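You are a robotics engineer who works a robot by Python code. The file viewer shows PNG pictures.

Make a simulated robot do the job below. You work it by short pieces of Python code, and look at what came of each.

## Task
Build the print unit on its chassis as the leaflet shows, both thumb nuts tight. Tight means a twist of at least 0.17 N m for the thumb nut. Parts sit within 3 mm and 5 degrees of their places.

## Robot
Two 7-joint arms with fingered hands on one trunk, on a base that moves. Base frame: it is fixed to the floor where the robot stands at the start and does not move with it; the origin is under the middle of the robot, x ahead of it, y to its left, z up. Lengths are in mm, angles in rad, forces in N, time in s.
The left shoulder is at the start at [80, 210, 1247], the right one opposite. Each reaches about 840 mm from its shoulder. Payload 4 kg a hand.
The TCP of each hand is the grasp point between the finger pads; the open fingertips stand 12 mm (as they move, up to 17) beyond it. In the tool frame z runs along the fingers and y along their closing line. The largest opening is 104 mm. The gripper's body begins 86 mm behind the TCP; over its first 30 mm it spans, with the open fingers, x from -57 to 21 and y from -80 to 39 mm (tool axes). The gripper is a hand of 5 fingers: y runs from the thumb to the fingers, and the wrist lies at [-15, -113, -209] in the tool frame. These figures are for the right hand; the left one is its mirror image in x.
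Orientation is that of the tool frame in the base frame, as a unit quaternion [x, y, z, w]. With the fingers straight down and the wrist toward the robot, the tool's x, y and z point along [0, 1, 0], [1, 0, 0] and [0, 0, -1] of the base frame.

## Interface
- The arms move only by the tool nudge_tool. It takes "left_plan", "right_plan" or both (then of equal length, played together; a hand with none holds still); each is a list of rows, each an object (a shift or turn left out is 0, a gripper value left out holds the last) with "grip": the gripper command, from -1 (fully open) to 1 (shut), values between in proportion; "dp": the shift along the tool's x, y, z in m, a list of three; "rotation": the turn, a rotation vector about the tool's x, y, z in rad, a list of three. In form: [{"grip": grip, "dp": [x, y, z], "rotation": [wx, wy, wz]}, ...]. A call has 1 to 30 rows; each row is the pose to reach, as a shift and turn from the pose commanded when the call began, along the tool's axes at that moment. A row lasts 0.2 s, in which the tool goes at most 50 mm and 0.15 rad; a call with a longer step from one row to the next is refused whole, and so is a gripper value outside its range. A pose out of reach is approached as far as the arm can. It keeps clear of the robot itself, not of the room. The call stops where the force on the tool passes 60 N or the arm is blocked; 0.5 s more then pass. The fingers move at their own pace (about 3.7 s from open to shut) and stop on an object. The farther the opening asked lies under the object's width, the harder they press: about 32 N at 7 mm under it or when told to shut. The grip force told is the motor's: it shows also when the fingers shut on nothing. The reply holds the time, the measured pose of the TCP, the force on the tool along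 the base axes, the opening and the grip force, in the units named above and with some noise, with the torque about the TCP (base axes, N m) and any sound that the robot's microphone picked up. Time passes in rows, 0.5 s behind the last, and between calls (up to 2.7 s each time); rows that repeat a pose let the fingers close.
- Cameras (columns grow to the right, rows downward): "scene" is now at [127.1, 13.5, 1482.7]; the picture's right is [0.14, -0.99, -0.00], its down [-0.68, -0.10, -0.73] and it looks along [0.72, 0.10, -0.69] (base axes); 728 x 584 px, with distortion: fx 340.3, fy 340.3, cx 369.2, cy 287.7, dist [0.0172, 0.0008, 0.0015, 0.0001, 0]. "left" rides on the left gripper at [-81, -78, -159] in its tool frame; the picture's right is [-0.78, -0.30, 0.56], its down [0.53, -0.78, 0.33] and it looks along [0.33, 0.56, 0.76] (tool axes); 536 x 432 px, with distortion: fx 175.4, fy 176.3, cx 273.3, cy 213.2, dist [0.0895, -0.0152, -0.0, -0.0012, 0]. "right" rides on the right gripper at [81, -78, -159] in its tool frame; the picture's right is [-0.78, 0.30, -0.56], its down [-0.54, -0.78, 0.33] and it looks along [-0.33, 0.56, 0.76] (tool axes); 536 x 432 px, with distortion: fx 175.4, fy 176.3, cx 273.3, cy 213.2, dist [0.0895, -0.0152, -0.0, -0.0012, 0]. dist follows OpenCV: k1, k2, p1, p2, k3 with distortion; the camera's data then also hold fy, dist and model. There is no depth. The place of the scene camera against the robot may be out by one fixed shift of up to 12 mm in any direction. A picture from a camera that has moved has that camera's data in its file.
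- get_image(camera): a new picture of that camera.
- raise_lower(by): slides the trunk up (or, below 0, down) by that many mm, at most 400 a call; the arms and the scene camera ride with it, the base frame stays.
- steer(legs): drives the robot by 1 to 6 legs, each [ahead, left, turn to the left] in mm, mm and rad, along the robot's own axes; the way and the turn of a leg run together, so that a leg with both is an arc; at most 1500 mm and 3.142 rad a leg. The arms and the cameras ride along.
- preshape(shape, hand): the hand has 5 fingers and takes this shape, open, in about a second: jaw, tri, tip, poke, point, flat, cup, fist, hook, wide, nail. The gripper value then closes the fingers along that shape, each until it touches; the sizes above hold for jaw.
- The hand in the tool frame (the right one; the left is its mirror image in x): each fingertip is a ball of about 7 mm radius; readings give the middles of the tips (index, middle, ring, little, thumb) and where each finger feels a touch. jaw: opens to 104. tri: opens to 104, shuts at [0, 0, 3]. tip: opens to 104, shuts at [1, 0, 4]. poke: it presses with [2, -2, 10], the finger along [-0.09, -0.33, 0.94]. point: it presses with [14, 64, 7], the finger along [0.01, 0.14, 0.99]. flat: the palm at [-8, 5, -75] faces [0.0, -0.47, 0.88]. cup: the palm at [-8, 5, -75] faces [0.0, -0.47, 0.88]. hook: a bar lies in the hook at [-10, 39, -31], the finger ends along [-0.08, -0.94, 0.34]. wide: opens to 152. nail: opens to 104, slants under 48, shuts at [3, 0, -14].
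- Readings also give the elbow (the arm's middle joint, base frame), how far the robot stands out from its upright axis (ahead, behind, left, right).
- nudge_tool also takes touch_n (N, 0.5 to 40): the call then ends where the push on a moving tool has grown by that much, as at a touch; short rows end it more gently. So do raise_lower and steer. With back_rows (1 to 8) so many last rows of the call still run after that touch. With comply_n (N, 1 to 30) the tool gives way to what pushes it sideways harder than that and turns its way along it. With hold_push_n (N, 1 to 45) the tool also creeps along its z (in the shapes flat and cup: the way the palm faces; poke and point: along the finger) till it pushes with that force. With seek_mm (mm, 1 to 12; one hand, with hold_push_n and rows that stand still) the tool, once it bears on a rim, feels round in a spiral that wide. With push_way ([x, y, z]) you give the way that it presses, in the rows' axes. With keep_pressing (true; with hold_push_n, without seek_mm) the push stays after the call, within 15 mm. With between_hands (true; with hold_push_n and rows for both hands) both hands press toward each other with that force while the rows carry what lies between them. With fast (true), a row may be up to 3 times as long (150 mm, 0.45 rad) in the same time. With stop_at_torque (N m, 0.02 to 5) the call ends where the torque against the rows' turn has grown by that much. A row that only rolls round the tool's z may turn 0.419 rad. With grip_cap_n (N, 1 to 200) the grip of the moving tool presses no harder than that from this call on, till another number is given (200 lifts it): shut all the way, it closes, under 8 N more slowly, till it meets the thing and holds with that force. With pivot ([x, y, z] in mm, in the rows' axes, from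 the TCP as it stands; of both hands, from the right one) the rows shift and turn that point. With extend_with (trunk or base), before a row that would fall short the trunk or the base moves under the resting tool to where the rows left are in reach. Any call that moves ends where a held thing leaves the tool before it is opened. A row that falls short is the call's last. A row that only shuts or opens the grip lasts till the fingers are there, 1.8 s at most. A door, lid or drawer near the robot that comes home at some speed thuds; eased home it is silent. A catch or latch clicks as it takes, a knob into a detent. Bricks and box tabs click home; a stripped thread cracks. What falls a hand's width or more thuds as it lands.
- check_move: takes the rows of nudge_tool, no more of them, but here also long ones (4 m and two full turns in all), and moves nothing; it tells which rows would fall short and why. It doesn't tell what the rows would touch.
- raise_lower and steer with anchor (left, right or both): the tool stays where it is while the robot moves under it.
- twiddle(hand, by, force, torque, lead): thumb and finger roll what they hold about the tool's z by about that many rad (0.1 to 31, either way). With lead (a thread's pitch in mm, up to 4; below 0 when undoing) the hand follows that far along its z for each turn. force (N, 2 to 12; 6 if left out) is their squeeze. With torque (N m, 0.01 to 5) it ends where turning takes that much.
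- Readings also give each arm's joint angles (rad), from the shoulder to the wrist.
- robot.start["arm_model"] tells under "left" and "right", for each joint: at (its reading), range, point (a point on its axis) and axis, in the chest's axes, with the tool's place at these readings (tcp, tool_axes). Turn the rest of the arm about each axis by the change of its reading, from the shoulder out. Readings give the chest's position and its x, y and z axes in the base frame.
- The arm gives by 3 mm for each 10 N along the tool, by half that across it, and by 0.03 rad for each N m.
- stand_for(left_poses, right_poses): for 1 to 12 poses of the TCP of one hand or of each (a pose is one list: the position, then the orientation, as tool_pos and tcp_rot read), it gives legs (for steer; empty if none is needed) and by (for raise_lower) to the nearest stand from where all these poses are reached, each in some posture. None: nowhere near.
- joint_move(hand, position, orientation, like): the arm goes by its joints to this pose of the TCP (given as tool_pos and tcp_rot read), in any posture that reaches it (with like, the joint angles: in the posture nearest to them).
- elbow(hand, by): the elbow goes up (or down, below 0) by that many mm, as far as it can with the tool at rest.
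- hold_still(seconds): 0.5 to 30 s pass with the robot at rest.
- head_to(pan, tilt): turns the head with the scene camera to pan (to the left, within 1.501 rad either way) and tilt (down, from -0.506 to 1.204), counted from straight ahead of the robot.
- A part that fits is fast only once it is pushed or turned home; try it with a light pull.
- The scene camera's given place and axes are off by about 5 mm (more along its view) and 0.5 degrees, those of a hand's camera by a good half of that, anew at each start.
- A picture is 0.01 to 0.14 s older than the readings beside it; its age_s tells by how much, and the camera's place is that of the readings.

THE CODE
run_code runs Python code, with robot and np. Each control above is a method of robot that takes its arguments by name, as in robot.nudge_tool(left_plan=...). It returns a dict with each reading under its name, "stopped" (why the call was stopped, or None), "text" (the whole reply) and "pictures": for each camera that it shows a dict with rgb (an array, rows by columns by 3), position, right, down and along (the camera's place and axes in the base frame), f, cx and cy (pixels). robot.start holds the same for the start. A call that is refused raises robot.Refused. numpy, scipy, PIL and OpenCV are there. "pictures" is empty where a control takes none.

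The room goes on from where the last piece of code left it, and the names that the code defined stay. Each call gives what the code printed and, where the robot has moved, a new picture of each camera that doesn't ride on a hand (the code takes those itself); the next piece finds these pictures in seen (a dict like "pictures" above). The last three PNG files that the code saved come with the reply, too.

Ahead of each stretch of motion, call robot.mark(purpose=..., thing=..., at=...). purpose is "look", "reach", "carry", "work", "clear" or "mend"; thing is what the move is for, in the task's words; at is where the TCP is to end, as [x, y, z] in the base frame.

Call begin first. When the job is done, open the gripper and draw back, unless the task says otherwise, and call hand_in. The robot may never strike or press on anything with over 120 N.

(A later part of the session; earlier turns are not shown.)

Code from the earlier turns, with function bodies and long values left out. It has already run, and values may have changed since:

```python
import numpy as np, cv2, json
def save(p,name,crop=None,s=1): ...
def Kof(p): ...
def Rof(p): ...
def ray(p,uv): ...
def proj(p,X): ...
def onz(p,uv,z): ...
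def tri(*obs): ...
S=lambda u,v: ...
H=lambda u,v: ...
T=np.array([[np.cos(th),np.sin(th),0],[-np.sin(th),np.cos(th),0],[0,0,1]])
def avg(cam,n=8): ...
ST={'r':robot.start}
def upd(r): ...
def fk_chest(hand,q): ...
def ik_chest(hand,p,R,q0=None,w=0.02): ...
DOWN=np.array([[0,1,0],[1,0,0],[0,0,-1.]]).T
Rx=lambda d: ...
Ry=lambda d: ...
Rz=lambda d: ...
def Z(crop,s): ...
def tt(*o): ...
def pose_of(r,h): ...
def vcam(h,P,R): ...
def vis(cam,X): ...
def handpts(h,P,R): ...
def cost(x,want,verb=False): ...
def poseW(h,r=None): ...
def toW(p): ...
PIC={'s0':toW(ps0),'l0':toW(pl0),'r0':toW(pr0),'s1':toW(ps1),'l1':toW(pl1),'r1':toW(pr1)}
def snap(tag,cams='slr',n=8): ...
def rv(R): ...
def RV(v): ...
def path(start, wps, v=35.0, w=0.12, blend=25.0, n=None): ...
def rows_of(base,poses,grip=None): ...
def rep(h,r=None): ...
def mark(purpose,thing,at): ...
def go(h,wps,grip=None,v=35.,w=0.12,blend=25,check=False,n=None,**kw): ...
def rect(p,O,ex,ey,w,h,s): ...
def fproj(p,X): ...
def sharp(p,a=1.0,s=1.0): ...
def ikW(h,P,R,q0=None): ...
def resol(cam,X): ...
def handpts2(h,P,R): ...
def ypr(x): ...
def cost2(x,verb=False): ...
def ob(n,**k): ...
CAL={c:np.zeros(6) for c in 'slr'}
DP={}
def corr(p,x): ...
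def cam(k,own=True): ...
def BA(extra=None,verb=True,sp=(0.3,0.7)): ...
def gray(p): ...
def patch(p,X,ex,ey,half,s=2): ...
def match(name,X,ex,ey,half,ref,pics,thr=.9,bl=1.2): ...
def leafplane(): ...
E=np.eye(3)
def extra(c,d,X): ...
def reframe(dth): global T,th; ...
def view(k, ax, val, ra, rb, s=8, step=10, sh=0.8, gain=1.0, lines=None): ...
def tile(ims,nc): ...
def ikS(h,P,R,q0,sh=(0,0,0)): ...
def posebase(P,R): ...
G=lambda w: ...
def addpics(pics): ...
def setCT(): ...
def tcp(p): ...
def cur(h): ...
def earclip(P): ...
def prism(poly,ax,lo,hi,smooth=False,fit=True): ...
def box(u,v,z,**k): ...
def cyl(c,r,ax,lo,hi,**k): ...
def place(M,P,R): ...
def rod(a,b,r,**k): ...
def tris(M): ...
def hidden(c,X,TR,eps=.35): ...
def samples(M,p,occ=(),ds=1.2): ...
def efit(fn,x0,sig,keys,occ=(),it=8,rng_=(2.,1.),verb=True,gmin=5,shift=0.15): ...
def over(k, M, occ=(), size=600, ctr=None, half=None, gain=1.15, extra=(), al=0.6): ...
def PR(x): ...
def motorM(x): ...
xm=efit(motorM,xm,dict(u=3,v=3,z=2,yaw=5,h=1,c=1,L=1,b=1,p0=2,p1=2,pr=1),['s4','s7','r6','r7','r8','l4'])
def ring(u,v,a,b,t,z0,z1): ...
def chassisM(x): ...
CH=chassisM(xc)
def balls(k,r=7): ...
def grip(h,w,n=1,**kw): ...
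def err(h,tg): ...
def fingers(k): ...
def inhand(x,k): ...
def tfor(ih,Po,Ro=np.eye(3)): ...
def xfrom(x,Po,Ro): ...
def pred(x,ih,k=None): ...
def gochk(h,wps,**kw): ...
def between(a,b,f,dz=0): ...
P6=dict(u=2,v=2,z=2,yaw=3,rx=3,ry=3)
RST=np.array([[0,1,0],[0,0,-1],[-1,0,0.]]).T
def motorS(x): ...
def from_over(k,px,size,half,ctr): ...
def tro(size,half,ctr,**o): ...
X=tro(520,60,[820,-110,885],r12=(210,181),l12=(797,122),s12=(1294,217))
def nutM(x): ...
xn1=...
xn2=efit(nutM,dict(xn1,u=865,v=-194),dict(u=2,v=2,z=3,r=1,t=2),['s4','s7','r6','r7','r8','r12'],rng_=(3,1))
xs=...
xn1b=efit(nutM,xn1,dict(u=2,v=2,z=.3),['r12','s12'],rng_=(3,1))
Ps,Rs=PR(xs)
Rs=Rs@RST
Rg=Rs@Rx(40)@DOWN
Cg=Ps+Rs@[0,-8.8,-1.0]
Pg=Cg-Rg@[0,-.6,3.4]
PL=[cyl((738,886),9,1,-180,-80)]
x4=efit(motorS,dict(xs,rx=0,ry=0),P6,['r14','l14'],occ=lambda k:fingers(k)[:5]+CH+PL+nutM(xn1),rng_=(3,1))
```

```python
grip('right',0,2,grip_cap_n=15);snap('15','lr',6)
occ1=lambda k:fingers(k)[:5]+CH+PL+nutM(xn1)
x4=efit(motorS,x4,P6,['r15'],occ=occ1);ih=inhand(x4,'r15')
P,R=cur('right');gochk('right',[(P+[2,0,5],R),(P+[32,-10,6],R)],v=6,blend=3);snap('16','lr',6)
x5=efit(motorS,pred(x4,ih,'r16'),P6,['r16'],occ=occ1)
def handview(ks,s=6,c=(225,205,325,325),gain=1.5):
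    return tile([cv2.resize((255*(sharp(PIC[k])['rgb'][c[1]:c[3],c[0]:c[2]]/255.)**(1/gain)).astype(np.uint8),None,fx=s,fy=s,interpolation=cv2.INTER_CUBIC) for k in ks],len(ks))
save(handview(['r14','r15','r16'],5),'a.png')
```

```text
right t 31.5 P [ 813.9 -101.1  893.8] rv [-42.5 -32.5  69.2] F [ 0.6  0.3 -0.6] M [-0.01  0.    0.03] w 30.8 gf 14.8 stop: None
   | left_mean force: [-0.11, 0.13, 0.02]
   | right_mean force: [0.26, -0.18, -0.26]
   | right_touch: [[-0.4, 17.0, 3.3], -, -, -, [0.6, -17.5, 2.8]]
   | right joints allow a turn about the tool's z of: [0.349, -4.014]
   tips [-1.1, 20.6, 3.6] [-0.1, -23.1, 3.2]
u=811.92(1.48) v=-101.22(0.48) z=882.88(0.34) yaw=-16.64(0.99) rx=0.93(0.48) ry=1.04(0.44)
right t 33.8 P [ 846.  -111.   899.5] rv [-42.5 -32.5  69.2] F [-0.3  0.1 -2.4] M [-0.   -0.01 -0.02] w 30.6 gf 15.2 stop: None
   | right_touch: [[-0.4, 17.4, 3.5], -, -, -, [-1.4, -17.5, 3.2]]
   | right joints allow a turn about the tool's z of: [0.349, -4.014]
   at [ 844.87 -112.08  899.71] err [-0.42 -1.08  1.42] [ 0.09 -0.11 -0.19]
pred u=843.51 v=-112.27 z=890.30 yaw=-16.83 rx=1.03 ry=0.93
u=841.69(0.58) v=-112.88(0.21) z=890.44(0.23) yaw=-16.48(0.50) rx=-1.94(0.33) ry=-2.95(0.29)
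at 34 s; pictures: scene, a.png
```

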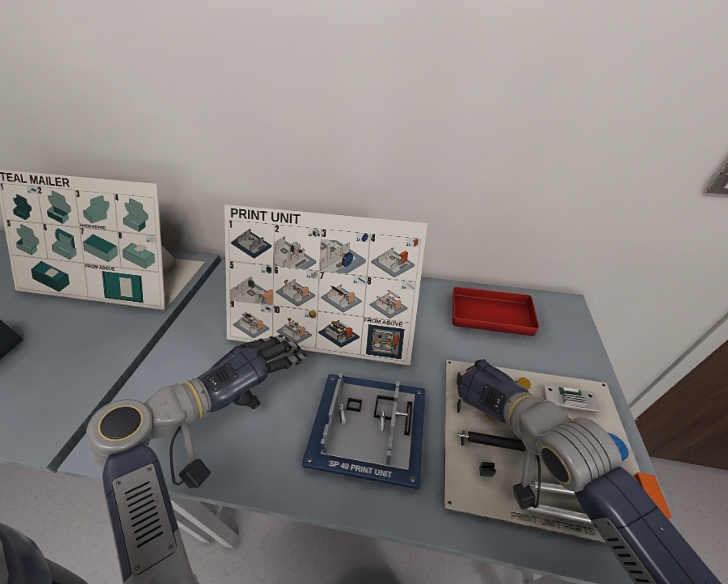

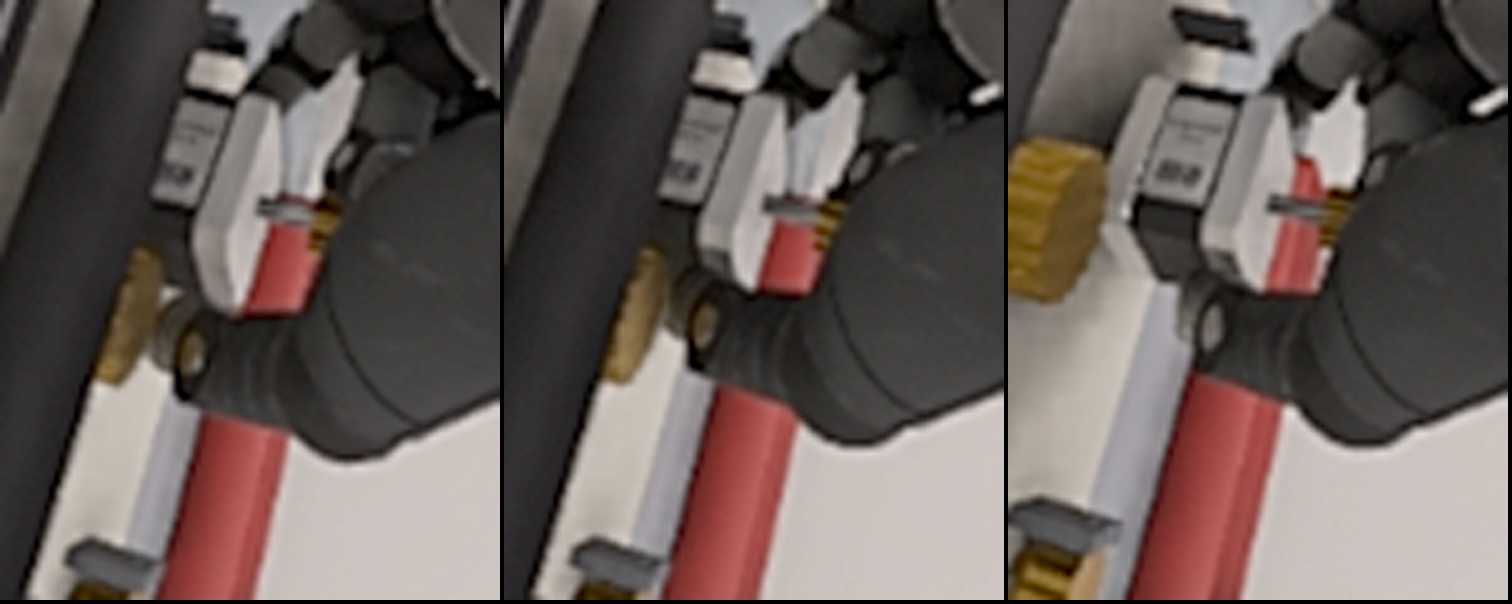

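```python
ih=inhand(x5,'r16')
def rollpose(a,cl=3.):
    f=a/90;return tfor(ih,[843+2*f,-113-5*f,868.4+cl+15*np.cos(np.radians(a))+17.5*np.sin(np.radians(a))],Rz(-16.5-20*f)@Ry(a))
gochk('right',[rollpose(a) for a in(15,30,45,60)],w=.09,blend=8);snap('17','slr',6)
save(handview(['r16','r17'],5),'a.png');save(tile([over(k,[],size=520,half=55,ctr=[845,-116,897],gain=1.5) for k in('l17','s17')],2),'b.png')
```

```text
right t 37.2 P [ 852.6 -119.9  895.8] rv [12.7  5.6 59.4] F [-0.4  0.2 -1.1] M [-0.01  0.    0.02] w 30.6 gf 15.3 stop: None
   | right_touch: [[0.6, 17.4, 3.8], -, -, -, [-1.1, -18.1, 2.2]]
   | right joints allow a turn about the tool's z of: [3.491, -1.396]
   at [ 853.45 -120.2   896.57] err [ 0.06 -0.42  0.87] [0.06 0.18 0.04]
at 37 s; pictures: scene, a.png, b.png
```

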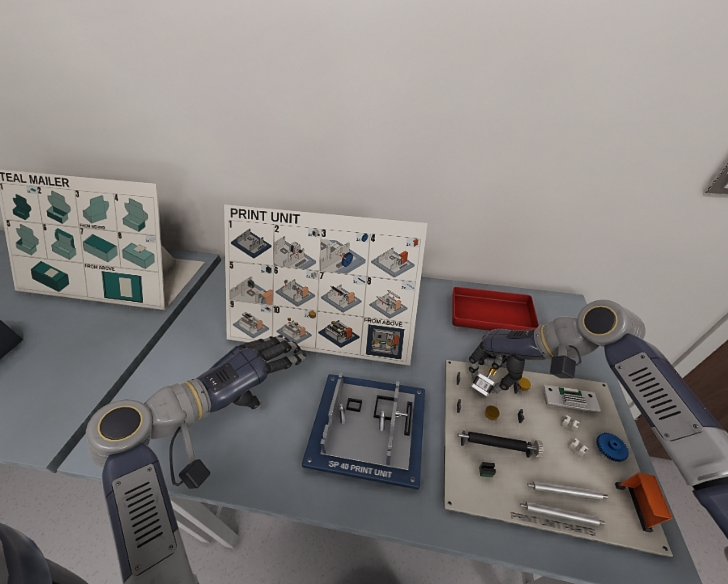

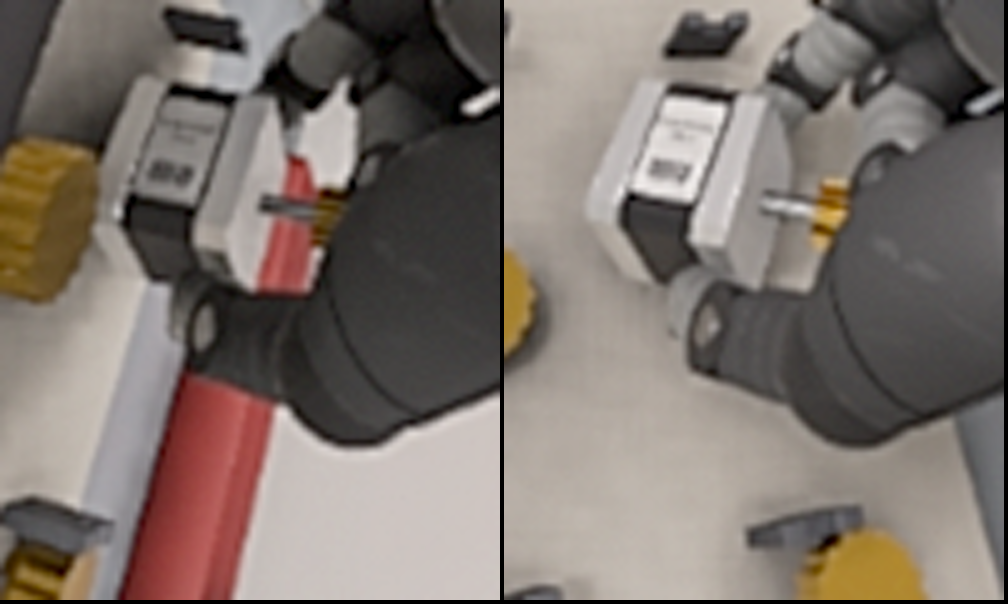

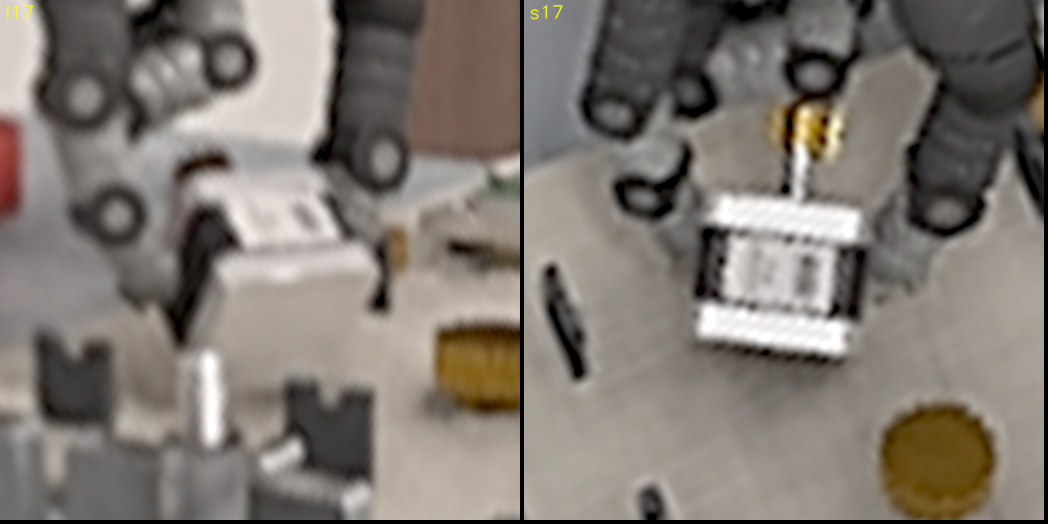

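```python
ihm=(ih[0],ih[1]@RST)
x6=efit(motorM,pred(xm,ihm,'r17'),dict(u=2,v=2,z=2,yaw=5,rx=6,ry=6),['r17','l17','s17'],occ=occ1,rng_=(3,1),it=12)
ihm=inhand(x6,'r17')
def rollpose(a,cl=3.):
    f=a/90;return tfor(ihm,[843+2*f,-113-5*f,868.4+cl+15*np.cos(np.radians(a))+17.5*np.sin(np.radians(a))],Rz(-16.5-20*f)@Ry(a)@RST)
tg=rollpose(90,0);print(tg[0],tg[1][:,2],[(tg[0]+tg[1]@q).round() for q in([-50,25,-42],[-58,0,-60],[-25,30,-30],[-15,-113,-209])])
save(tile([over(k,motorM(x6),occ=occ1,size=500,half=45,gain=1.3) for k in('r17','l17','s17')],3),'b.png')
```

```text
pred u=844.39 v=-116.76 z=894.95 yaw=60.22 rx=-14.84 ry=-25.86
u=845.08(0.17) v=-116.08(0.17) z=892.63(0.25) yaw=59.53(0.28) rx=-14.62(0.48) ry=-28.61(0.31)
[ 853.454 -123.346  884.269] [-0.575  0.419 -0.702] [array([ 921., -142.,  878.]), array([ 920., -173.,  885.]), array([ 903., -122.,  887.]), array([ 915., -308., 1022.])]
at 37 s; pictures: b.png
```

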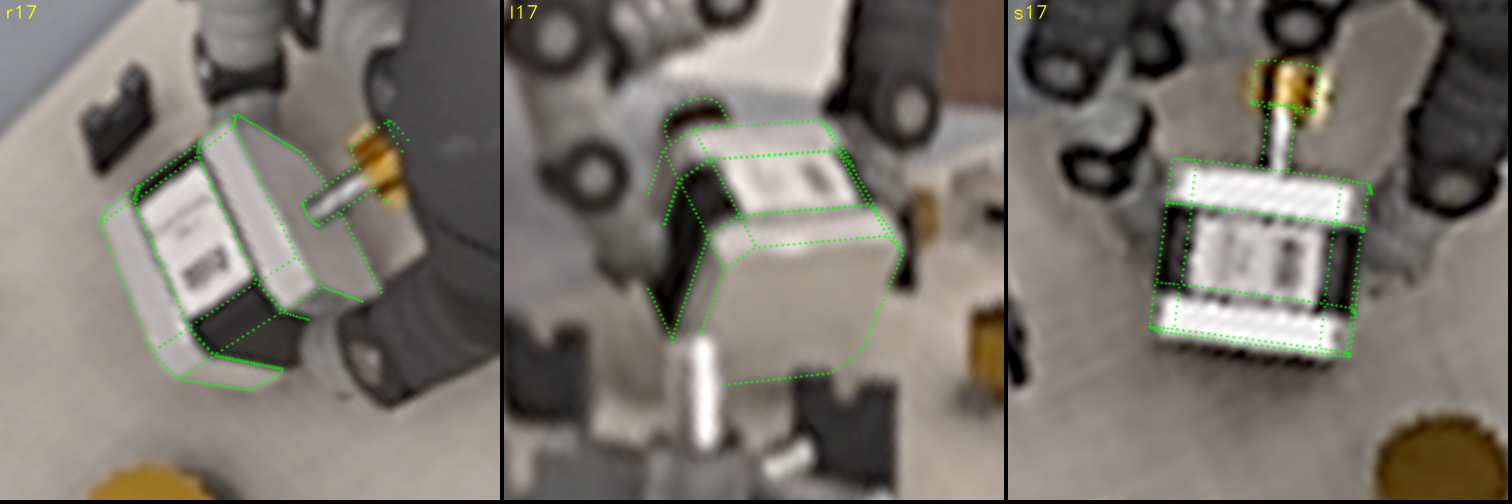

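```python
gochk('right',[rollpose(72,1),rollpose(86,.3)],w=.09,blend=8);snap('18','r',4)
grip('right',44,1);snap('19','slr',6)
x7=efit(motorM,dict(xm,u=845,v=-118,yaw=54),dict(u=3,v=3,z=.3,yaw=5),['r19','l19','s19'],occ=occ1,rng_=(3,1),it=12)
save(tile([over(k,motorM(x7),occ=occ1,size=500,half=45,gain=1.3) for k in('r19','l19','s19')],3),'b.png')
```

```text
right t 39.3 P [ 854.7 -124.5  885.5] rv [37.8 19.9 51.5] F [ 0.  -0.3 -2.8] M [0.02 0.   0.04] w 30.6 gf 15.4 stop: None
   | right_touch: [[0.6, 17.0, 4.0], -, -, -, [0.0, -18.1, 2.6]]
   | right joints allow a turn about the tool's z of: [2.618, -0.349]
   at [ 854.08 -123.35  886.  ] err [ 0.56 -0.31 -0.27] [-0.21 -0.14 -0.19]
right t 40.8 P [ 854.8 -124.7  885.8] rv [37.6 19.9 51.4] F [ 0.5 -1.4 -0.2] M [ 0.02 -0.02 -0.03] w 43.8 gf 0.0 stop: None
   | left_mean force: [0.08, 0.22, -0.06]
   | right_mean force: [-0.13, 0.09, -0.49]
   | right joints allow a turn about the tool's z of: [2.618, -0.349]
   tips [0.1, 29.5, 4.8] [-0.7, -29.8, 2.6]
u=846.14(0.14) v=-118.69(0.16) z=886.03(0.19) yaw=55.41(0.28)
at 41 s; pictures: scene, b.png
```

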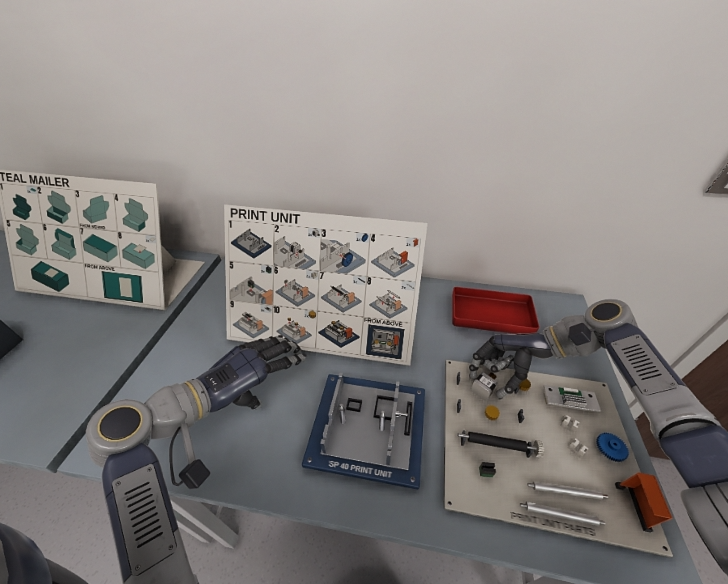

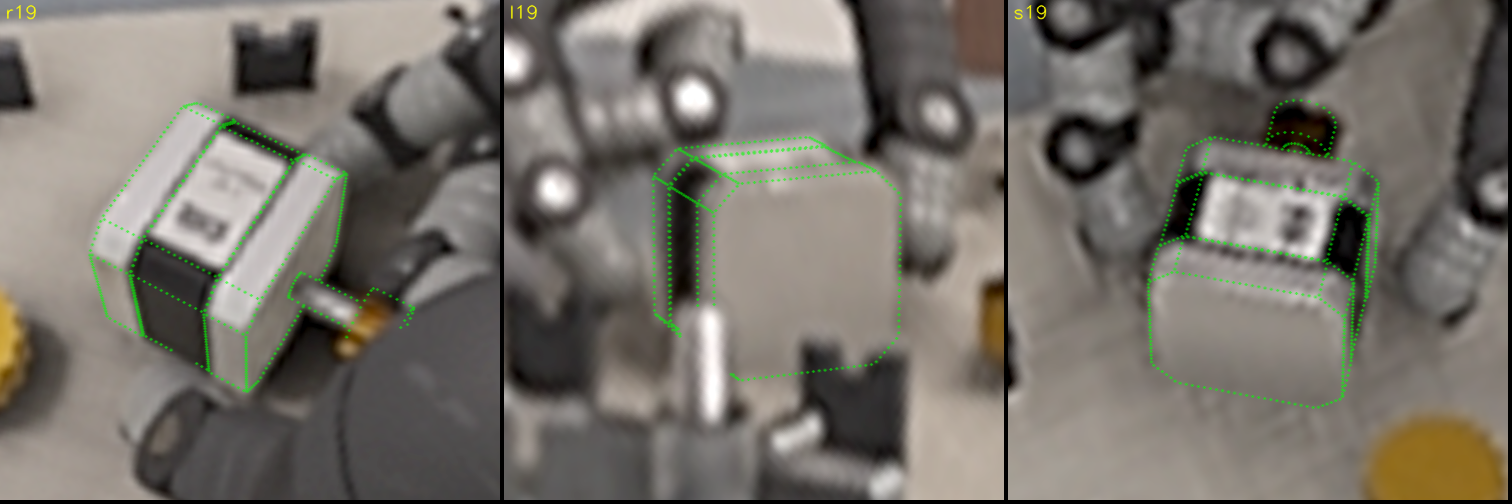

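```python
Pm,Rm=PR(x7);Rg=Rm@Rx(-33)@DOWN;Pg=Pm+Rm@[0,4.8,4.5]-Rg@[0,-.4,3.3]
c0=cur('right');mark('reach','motor',Pg)
gochk('right',[between(c0,(Pg,Rg),.5,4),(Pg,Rg)],w=.12,blend=20)
grip('right',0,2,grip_cap_n=16);snap('20','lr',6)
x8=efit(motorM,dict(x7,rx=0,ry=0),dict(u=2,v=2,z=.4,yaw=3,rx=1,ry=1),['r20','l20'],occ=occ1);ih=inhand(x8,'r20')
print('contact in motor',ih[1].T@(np.array([0,0,3.3])-ih[0]))
save(tile([over(k,motorM(x8),occ=occ1,size=500,half=45,gain=1.3) for k in('r20','l20')],2),'b.png')
```

```text
right t 43.7 P [ 841.2 -114.6  893.7] rv [-30.  -15.7  54. ] F [0.6 0.8 0.5] M [ 0.01 -0.   -0.02] w 43.9 gf 0.0 stop: None
   | right joints allow a turn about the tool's z of: [2.618, -3.665]
   at [ 839.31 -114.23  892.24] err [-1.63  0.39 -1.05] [0.2  0.3  0.16]
right t 45.4 P [ 841.1 -114.7  893.6] rv [-30.  -15.7  54.1] F [-0.5 -0.3  0.7] M [0.02 0.02 0.01] w 28.2 gf 15.8 stop: None
   | left_mean force: [-0.03, 0.22, 0.06]
   | right_mean force: [-0.1, 0.39, 0.13]
   | right_touch: [[0.3, 18.1, 4.4], -, -, -, [0.1, -17.7, 3.0]]
   | right joints allow a turn about the tool's z of: [2.618, -3.665]
   tips [0.0, 20.4, 3.7] [-0.4, -23.3, 3.1]
u=845.25(0.32) v=-118.89(0.23) z=885.63(0.20) yaw=57.26(0.61) rx=-0.74(0.42) ry=-0.69(0.39)
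contact in motor [0.675 5.962 4.378]
at 45 s; pictures: scene, b.png
```

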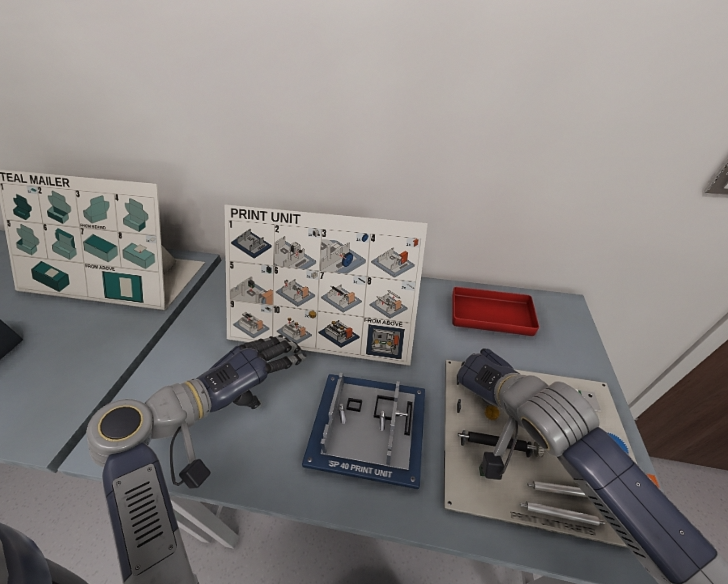

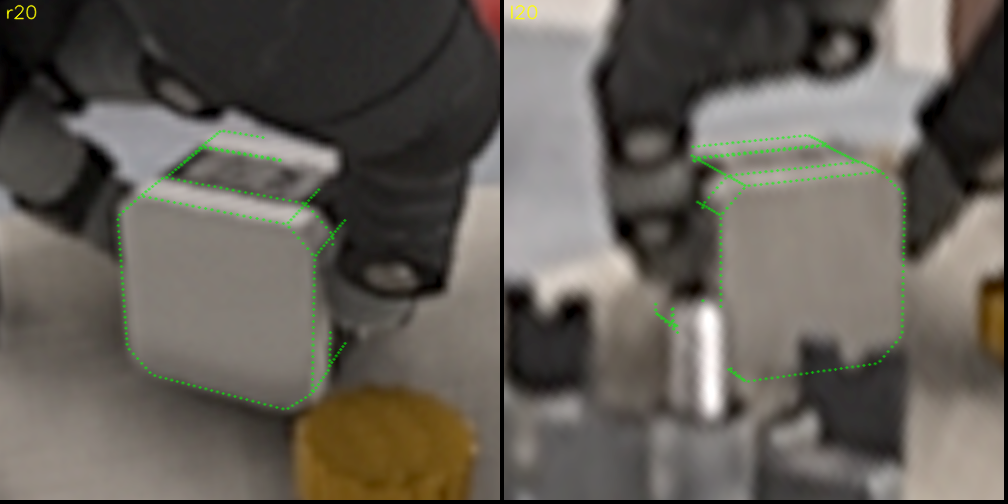

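```python
mark('carry','motor',[772,74,901])
gochk('right',[tfor(ih,[845,-118,903],Rz(56)),tfor(ih,[832,-90,912],Rz(46))],v=10,w=.06,blend=8);snap('21','slr',6)
x9=efit(motorM,pred(x8,ih,'r21'),P6,['r21','l21'],occ=occ1);ih=inhand(x9,'r21')
print('contact in motor',ih[1].T@(np.array([0,0,3.3])-ih[0]))
save(handview(['r20','r21'],5),'a.png')
```

```text
right t 47.3 P [829.3 -85.2 919.5] rv [-30.1 -12.5  43.2] F [-0.6  0.1 -1.7] M [-0.01  0.01  0.03] w 27.6 gf 16.2 stop: None
   | right_touch: [[0.5, 17.1, 4.0], -, -, -, [0.0, -17.9, 2.9]]
   | right joints allow a turn about the tool's z of: [3.491, -3.665]
   at [828.83 -84.7  918.87] err [ 1.86 -0.55 -0.32] [-0.11 -0.15 -0.04]
pred u=833.88 v=-90.57 z=911.71 yaw=45.96 rx=-0.11 ry=-0.15
u=832.24(0.35) v=-89.21(0.29) z=912.68(0.23) yaw=44.88(0.61) rx=0.59(0.44) ry=0.66(0.41)
contact in motor [0.752 3.923 3.33 ]
at 47 s; pictures: scene, a.png
```

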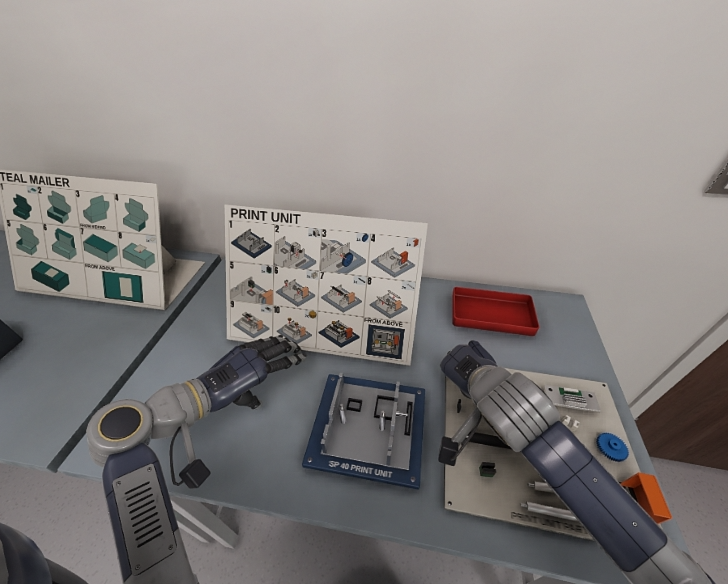

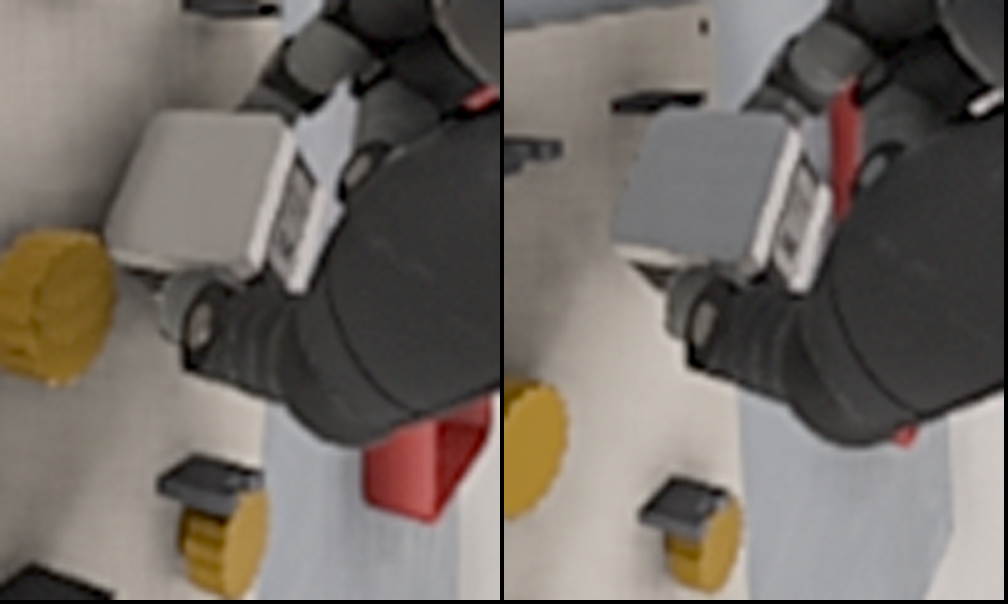

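```python
gochk('right',[tfor(ih,[795,-15,940],Rz(20)),tfor(ih,[772,68.6,940],Rz(0))],v=18,w=.08,blend=25);snap('22','slr',8)
def reg(k,occ=(),M=None,sg=(1.,3.),verb=True):
    # register one picture against the fixed chassis
    M=M or CH;DP[k]=np.zeros(6);p=cam(k);R=Rof(p);c=p['position']
    def fn(x):
        d=np.array([x[i] for i in 'abcdef']);Q=R@RV(-d[3:]/1000)@R.T;return place(M,c-Q@(c+R@d[:3]),Q)
    x=efit(fn,{i:0. for i in 'abcdef'},dict(zip('abcdef',np.repeat(sg,3))),[k],occ=occ,it=4,rng_=(1.5,.9),verb=False,shift=.01,gmin=4)
    DP[k]=np.array([x[i] for i in 'abcdef']);Q=R@RV(DP[k][3:]/1000)@R.T;X=np.array([750,80,900.])
    if verb:print('reg',k,DP[k].round(2),'shift at chassis',(c+R@DP[k][:3]+Q@(X-c)-X).round(2))
def regall(t,occ): 
    for c in 'rls':
        if c+t in PIC:reg(c+t,occ,sg=(1,3) if c!='s' else (.5,1))
x9=pred(x9,ih,'r22');regall('22',lambda k:fingers(k)+motorM(x9))
occ2=lambda k:fingers(k)[:5]+CH
x9=efit(motorM,x9,P6,['r22','l22'],occ=occ2);ih=inhand(x9,'r22');print('contact in motor',ih[1].T@(np.array([0,0,3.3])-ih[0]))
save(tile([over(k,motorM(x9),occ=fingers,extra=CH,size=540,half=55,ctr=[765,68,918]) for k in('r22','l22','s22')],3),'a.png')
```

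```text
right t 50.5 P [773.   75.1 947.4] rv [-32.7  -0.3  -0.7] F [ 0.6  0.  -1.2] M [ 0.04 -0.02 -0.01] w 27.6 gf 15.9 stop: None
   | right_touch: [[0.6, 16.4, 4.0], -, -, -, [0.2, -17.8, 3.0]]
   | right joints allow a turn about the tool's z of: [1.047, -2.618]
   at [772.92  75.1  946.29] err [0.17 0.8  0.18] [-0.1  -0.16  0.1 ]
pred u=772.19 v=69.39 z=940.19 yaw=0.10 rx=-0.10 ry=-0.16
reg r22 [ 0.32 -0.2   0.82  1.12 -1.55  0.53] shift at chassis [ 0.79 -0.28 -0.38]
reg l22 [-0.27  1.28 -0.14 -3.62  0.19 -0.27] shift at chassis [ 0.22  1.71 -1.19]
reg s22 [ 0.07  0.03  0.03 -0.13  0.1  -0.01] shift at chassis [-0.05 -0.14 -0.08]
u=772.35(0.32) v=68.83(0.41) z=939.47(0.26) yaw=-0.66(0.41) rx=0.49(0.41) ry=-2.76(0.42)
contact in motor [0.724 4.53  3.968]
at 50 s; pictures: scene, a.png
```

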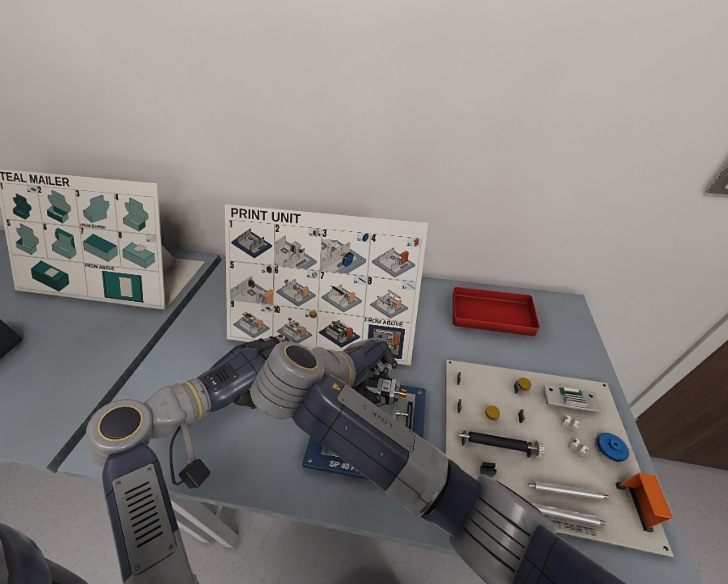

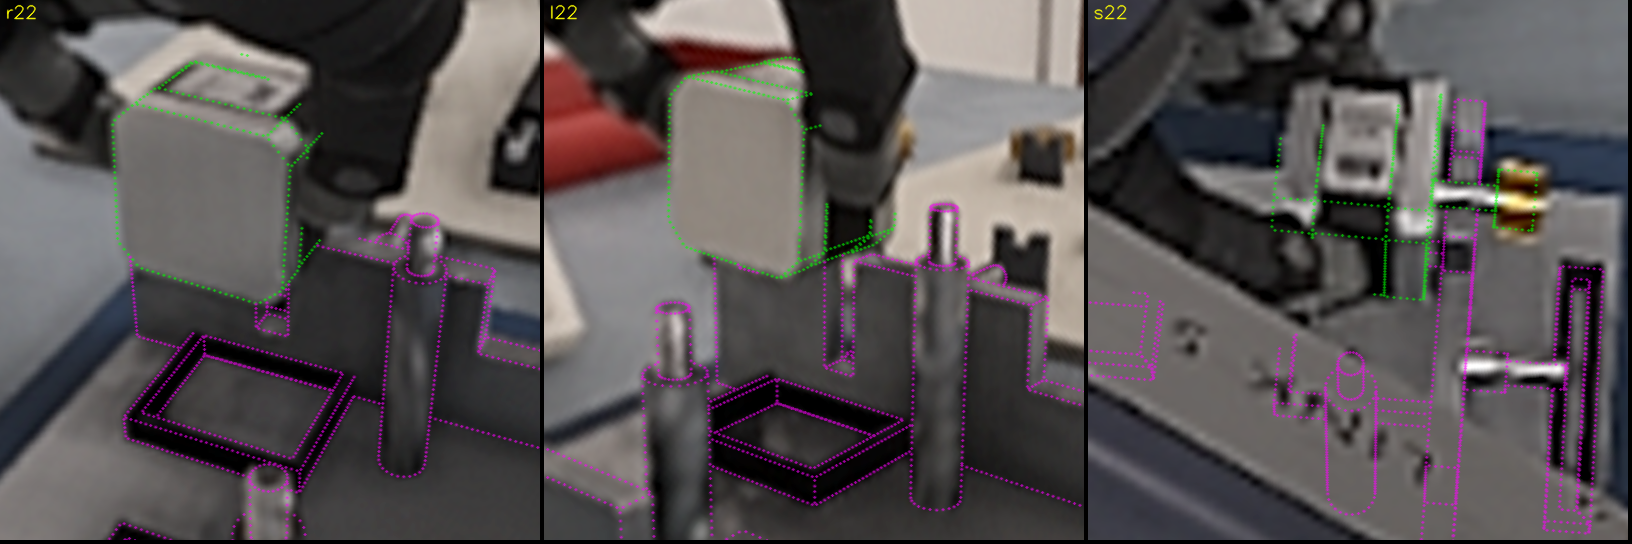

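```python
rep('left')
x9=efit(motorM,x9,P6,['r22','l22','s22'],occ=lambda k:occ2(k)+([box((700,760),(62,200),(960,970))] if k[0]=='s' else []));ih=inhand(x9,'r22')
def gap(tg):
    Pl,Rl=cur('left');o=[]
    L=[(Pl+Rl@np.array(a)*(1-f)+Rl@np.array(b)*f,r) for a,b,r in(((-6,59,3),(-10,35,-75),12),((-5,30,-75),(10,-50,-130),25),((10,-50,-130),(15,-113,-209),45),((0,-59,2),(0,-40,-100),15),((-81,-78,-159),(-81,-78,-159),30),((40,58,-18),(40,25,-85),14)) for f in np.linspace(0,1,6)]
    for q,r in(((81,-78,-159),30),((-15,-113,-209),55),((-15,-60,-140),45),((0,35,-75),22),((0,-40,-80),22),((-45,20,-70),22)):
        o.append(round(min(np.linalg.norm(tg[0]+tg[1]@q-c)-r-s for c,s in L)))
    return o
print(gap(tfor(ih,[772,67,893.5])))
gochk('right',[tfor(ih,[772,68.3,928]),tfor(ih,[772,67.8,902.5])],v=8,blend=5,touch_n=4);snap('23','slr',8)
x10=pred(x9,ih,'r23');regall('23',lambda k:fingers(k)+motorM(x10))
x10=efit(motorM,x10,P6,['r23','l23'],occ=occ2)
save(tile([over(k,motorM(x10),occ=fingers,extra=CH,size=540,half=42,ctr=[762,68,903]) for k in('r23','l23','s23')],3),'a.png')
```

```text
left t 50.5 P [764.2 263.7 935.3] rv [ -4.  -35.1 -37.8] F [ 0.7  0.4 -0.7] M [ 0.01 -0.01 -0.01] w 103.6 gf 0.0 stop: None
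   | right_touch: [[0.6, 16.4, 4.0], -, -, -, [0.2, -17.8, 3.0]]
   | right joints allow a turn about the tool's z of: [1.047, -2.618]
u=773.01(0.20) v=68.03(0.23) z=938.99(0.19) yaw=-0.16(0.32) rx=0.82(0.32) ry=-2.33(0.42)
[4, 55, 56, 77, 91, 118]
right t 53.2 P [773.1  73.1 910.3] rv [-33.3   1.9   0. ] F [-0.8  1.  -1.1] M [0.   0.01 0.01] w 27.6 gf 16.1 stop: None
   | right_touch: [[0.5, 17.2, 3.5], -, -, -, [1.4, -18.7, 3.2]]
   | right joints allow a turn about the tool's z of: [0.698, -2.618]
   at [773.76  74.2  908.52] err [ 1.58 -0.78 -1.17] [ 0.41 -0.01 -0.17]
pred u=773.56 v=67.08 z=901.28 yaw=-0.17 rx=0.41 ry=-0.01
reg r23 [ 0.38  0.24  1.11 -1.79 -0.86 -1.81] shift at chassis [ 0.17 -1.18 -0.18]
reg l23 [-0.18  1.45 -0.23 -2.78 -0.18 -0.09] shift at chassis [ 0.12  1.73 -1.17]
reg s23 [ 0.1  -0.03 -0.07 -0.05  0.15  0.02] shift at chassis [-0.03 -0.19  0.06]
u=772.75(0.36) v=65.88(0.49) z=900.45(0.33) yaw=-0.79(0.44) rx=0.12(0.38) ry=0.56(0.45)
at 53 s; pictures: scene, a.png
```

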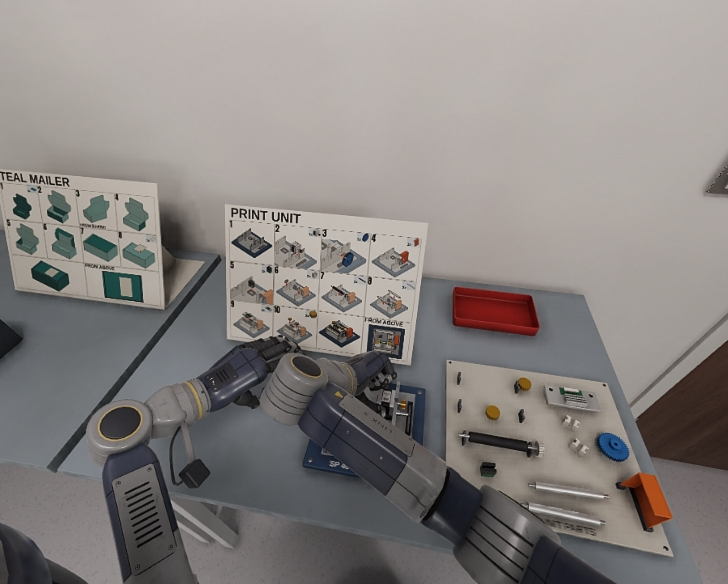

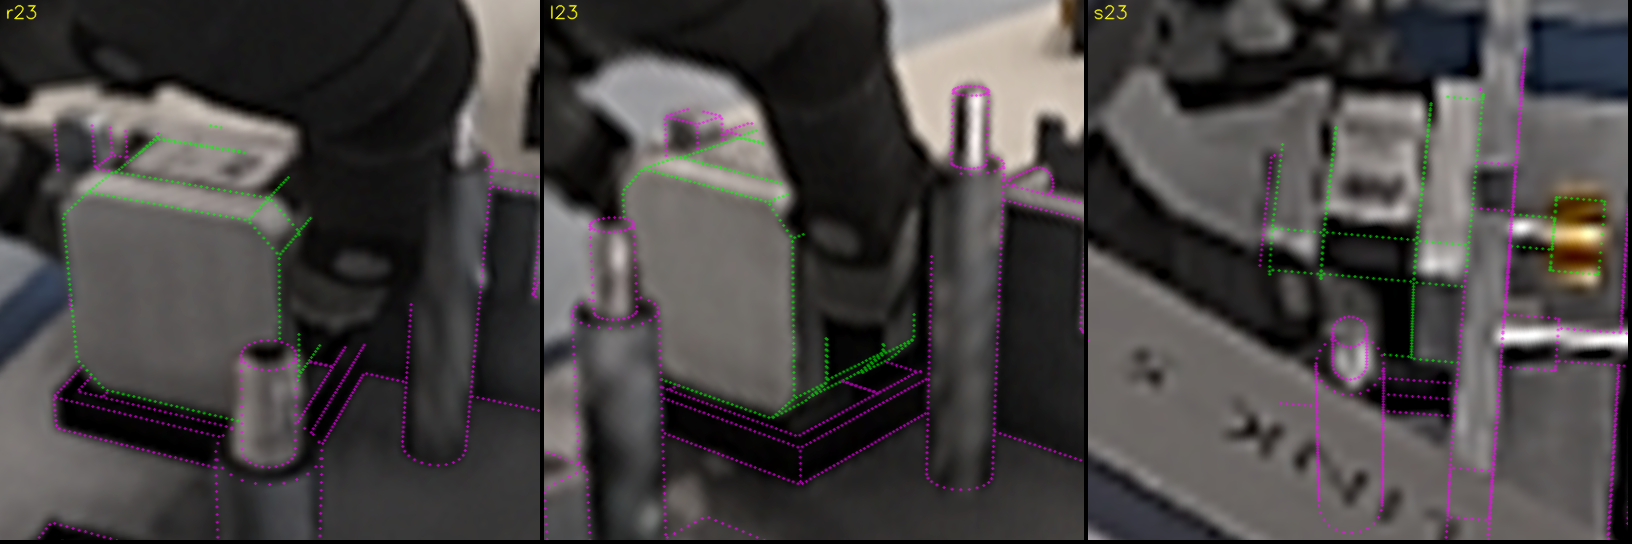

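```python
def rel(h,dps,rot=None,grip=None,hold=0,**kw):
    # world-axis shifts from the commanded pose
    P,R=cur(h);n=len(dps)
    rows=rows_of((P,R),[(P+np.array(d,float),(RV(np.radians(rot)*(i+1)/n) if rot is not None else np.eye(3))@R) for i,d in enumerate(dps)],grip)
    rows+=[rows[-1]]*hold
    if 'way' in kw: kw['push_way']=(R.T@np.array(kw.pop('way'),float)).tolist()
    r=upd(robot.nudge_tool(**{h+'_plan':rows},**kw));rep(h);Q=cur(h)[0];print('   at',Q.round(2),'moved',(Q-P).round(2));return r
def lin(d,n,first=None):
    d=np.array(d,float);f=np.zeros(3) if first is None else np.array(first,float);return [f+d*(i+1)/n for i in range(n)]
def rep(h,r=None):
    r=r or ST['r'];P,R=poseW(h,r);m=r.get(h+'_mean force')
    print(h,'t',r['clock'],'P',P.round(1),'F',(T@r[h+'_wrist_force']).round(1),'' if m is None else 'mean %s'%(T@m).round(1),'M',(T@r[h+'_moment']).round(2),'w',r[h+'_width'],'gf',r[h+'_grip_force'],'Fl',round(float(np.linalg.norm(r['left_wrist_force'])),1))
    for l in r['text'].split('\n'):
        if (not l.startswith(('clock','left_','right_','trunk','robot x','stands','chest','head')) or '_touch' in l) and 'joints allow' not in l: print('   |',l)
mark('work','motor',[772,74,901])
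rel('right',lin([0,0,-10],7,first=[-.6,.2,0]),touch_n=7);snap('24','lr',6)
x11=pred(x9,ih,'r24');regall('24',lambda k:fingers(k)+motorM(x11))
x11=efit(motorM,x11,P6,['r24','l24'],occ=occ2)
save(tile([over(k,motorM(x11),occ=fingers,extra=CH,size=540,half=42,ctr=[762,68,903],gain=1.4) for k in('r24','l24')],2),'a.png')
```

```text
right t 55.1 P [773.1  74.7 901.7] F [ 0.8 -0.5  1.3]  M [-0.02 -0.08 -0.01] w 27.4 gf 15.6 Fl 0.3
   | right_touch: [[-0.1, 16.9, 4.8], -, -, -, [0.6, -17.6, 3.6]]
   at [772.22  72.71 900.41] moved [-1.54 -1.49 -8.11]
pred u=772.03 v=65.57 z=893.18 yaw=-0.20 rx=0.28 ry=-0.19
reg r24 [ 0.01 -0.75 -0.64  1.25  0.06 -1.79] shift at chassis [0.47 0.97 0.33]
reg l24 [ 0.12  1.65 -0.25 -1.91 -1.2  -0.28] shift at chassis [ 0.15  1.67 -1.2 ]
u=772.20(0.50) v=66.82(0.77) z=893.43(0.40) yaw=0.27(0.71) rx=0.53(0.56) ry=-0.65(0.55)
at 55 s; pictures: scene, a.png
```

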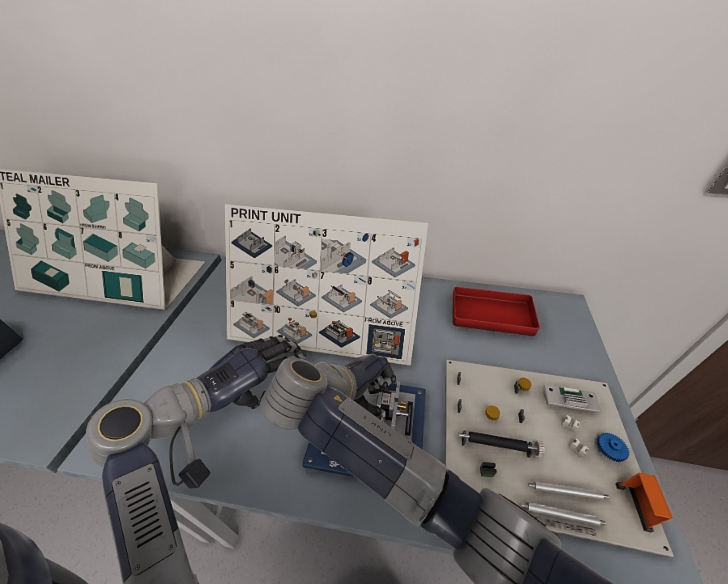

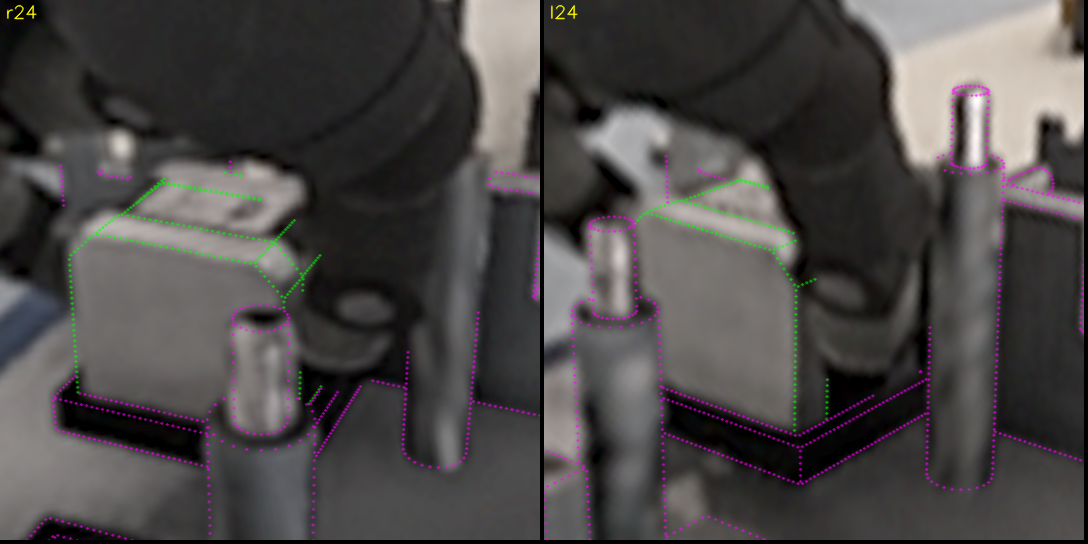

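```python
rel('right',lin([0,0,-2.5],2),hold=1,touch_n=9)
mark('clear','motor',[772,90,960])
rel('right',lin([0,.5,3],2),grip=G(38),hold=2)
print(ST['r']['right_fingertips'])
P,R=cur('right')
go('right',[(P+[0,9,12],R),(P+[0,12,50],R)],v=12,blend=6);snap('25','slr',6)
xmS=dict(xm,u=772,v=66.6,z=893.5,yaw=0,rx=0,ry=0);regall('25',lambda k:fingers(k)+motorM(xmS))
xmS=efit(motorM,xmS,P6,['r25','l25'],occ=occ2)
save(tile([over(k,motorM(xmS),occ=fingers,extra=CH,size=500,half=42,ctr=[762,68,903],gain=1.4) for k in('r25','l25')],2),'a.png')
save(tile([over(k,[],size=500,half=32,ctr=[772,-326,876],gain=1.5) for k in('s7','s12','r7','r0','l0','l4')],3),'b.png')
```

```text
right t 56.0 P [772.8  73.5 900. ] F [ 2.9 -0.9  5.4]  M [-0.02 -0.15  0.04] w 27.7 gf 15.8 Fl 0.9
   | right_touch: [[-0.5, 17.5, 3.6], -, -, -, [0.2, -17.8, 2.8]]
   | heard: snap
   at [773.14  75.21 899.68] moved [ 0.92  2.5  -0.73]
right t 57.1 P [772.7  77.  900.5] F [ 1.3  0.1 -0.6] mean [ 0.9 -0.4  0.1] M [-0.02 -0.04 -0.01] w 37.0 gf 0.1 Fl 1.1
   | right_touch: [-, -, -, -, [-6.4, -31.0, 4.0]]
   at [771.34  75.57 899.53] moved [-1.8   0.36 -0.14]
[[-1.1, 26.0, 3.0], [-8.1, -1.7, -58.5], [-24.9, -4.0, -65.0], [-36.8, -5.5, -71.4], [0.9, -25.7, 2.1]]
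right t 58.9 P [771.4  87.8 950.2] F [ 0.  -0.5 -0.9]  M [ 0.    0.   -0.01] w 37.3 gf 0.0 Fl 0.7
reg r25 [ 0.33  0.36  0.97  0.78 -0.4   0.55] shift at chassis [ 0.46 -0.88 -0.27]
reg l25 [-0.13  1.54 -0.22 -2.51 -0.36 -0.68] shift at chassis [ 0.15  1.71 -1.11]
reg s25 [ 0.02  0.09  0.05 -0.22  0.19  0.28] shift at chassis [-0.14 -0.1  -0.16]
u=771.90(0.32) v=66.44(0.52) z=893.38(0.34) yaw=-0.54(0.35) rx=-0.04(0.43) ry=1.07(0.36)
at 59 s; pictures: scene, a.png, b.png
```

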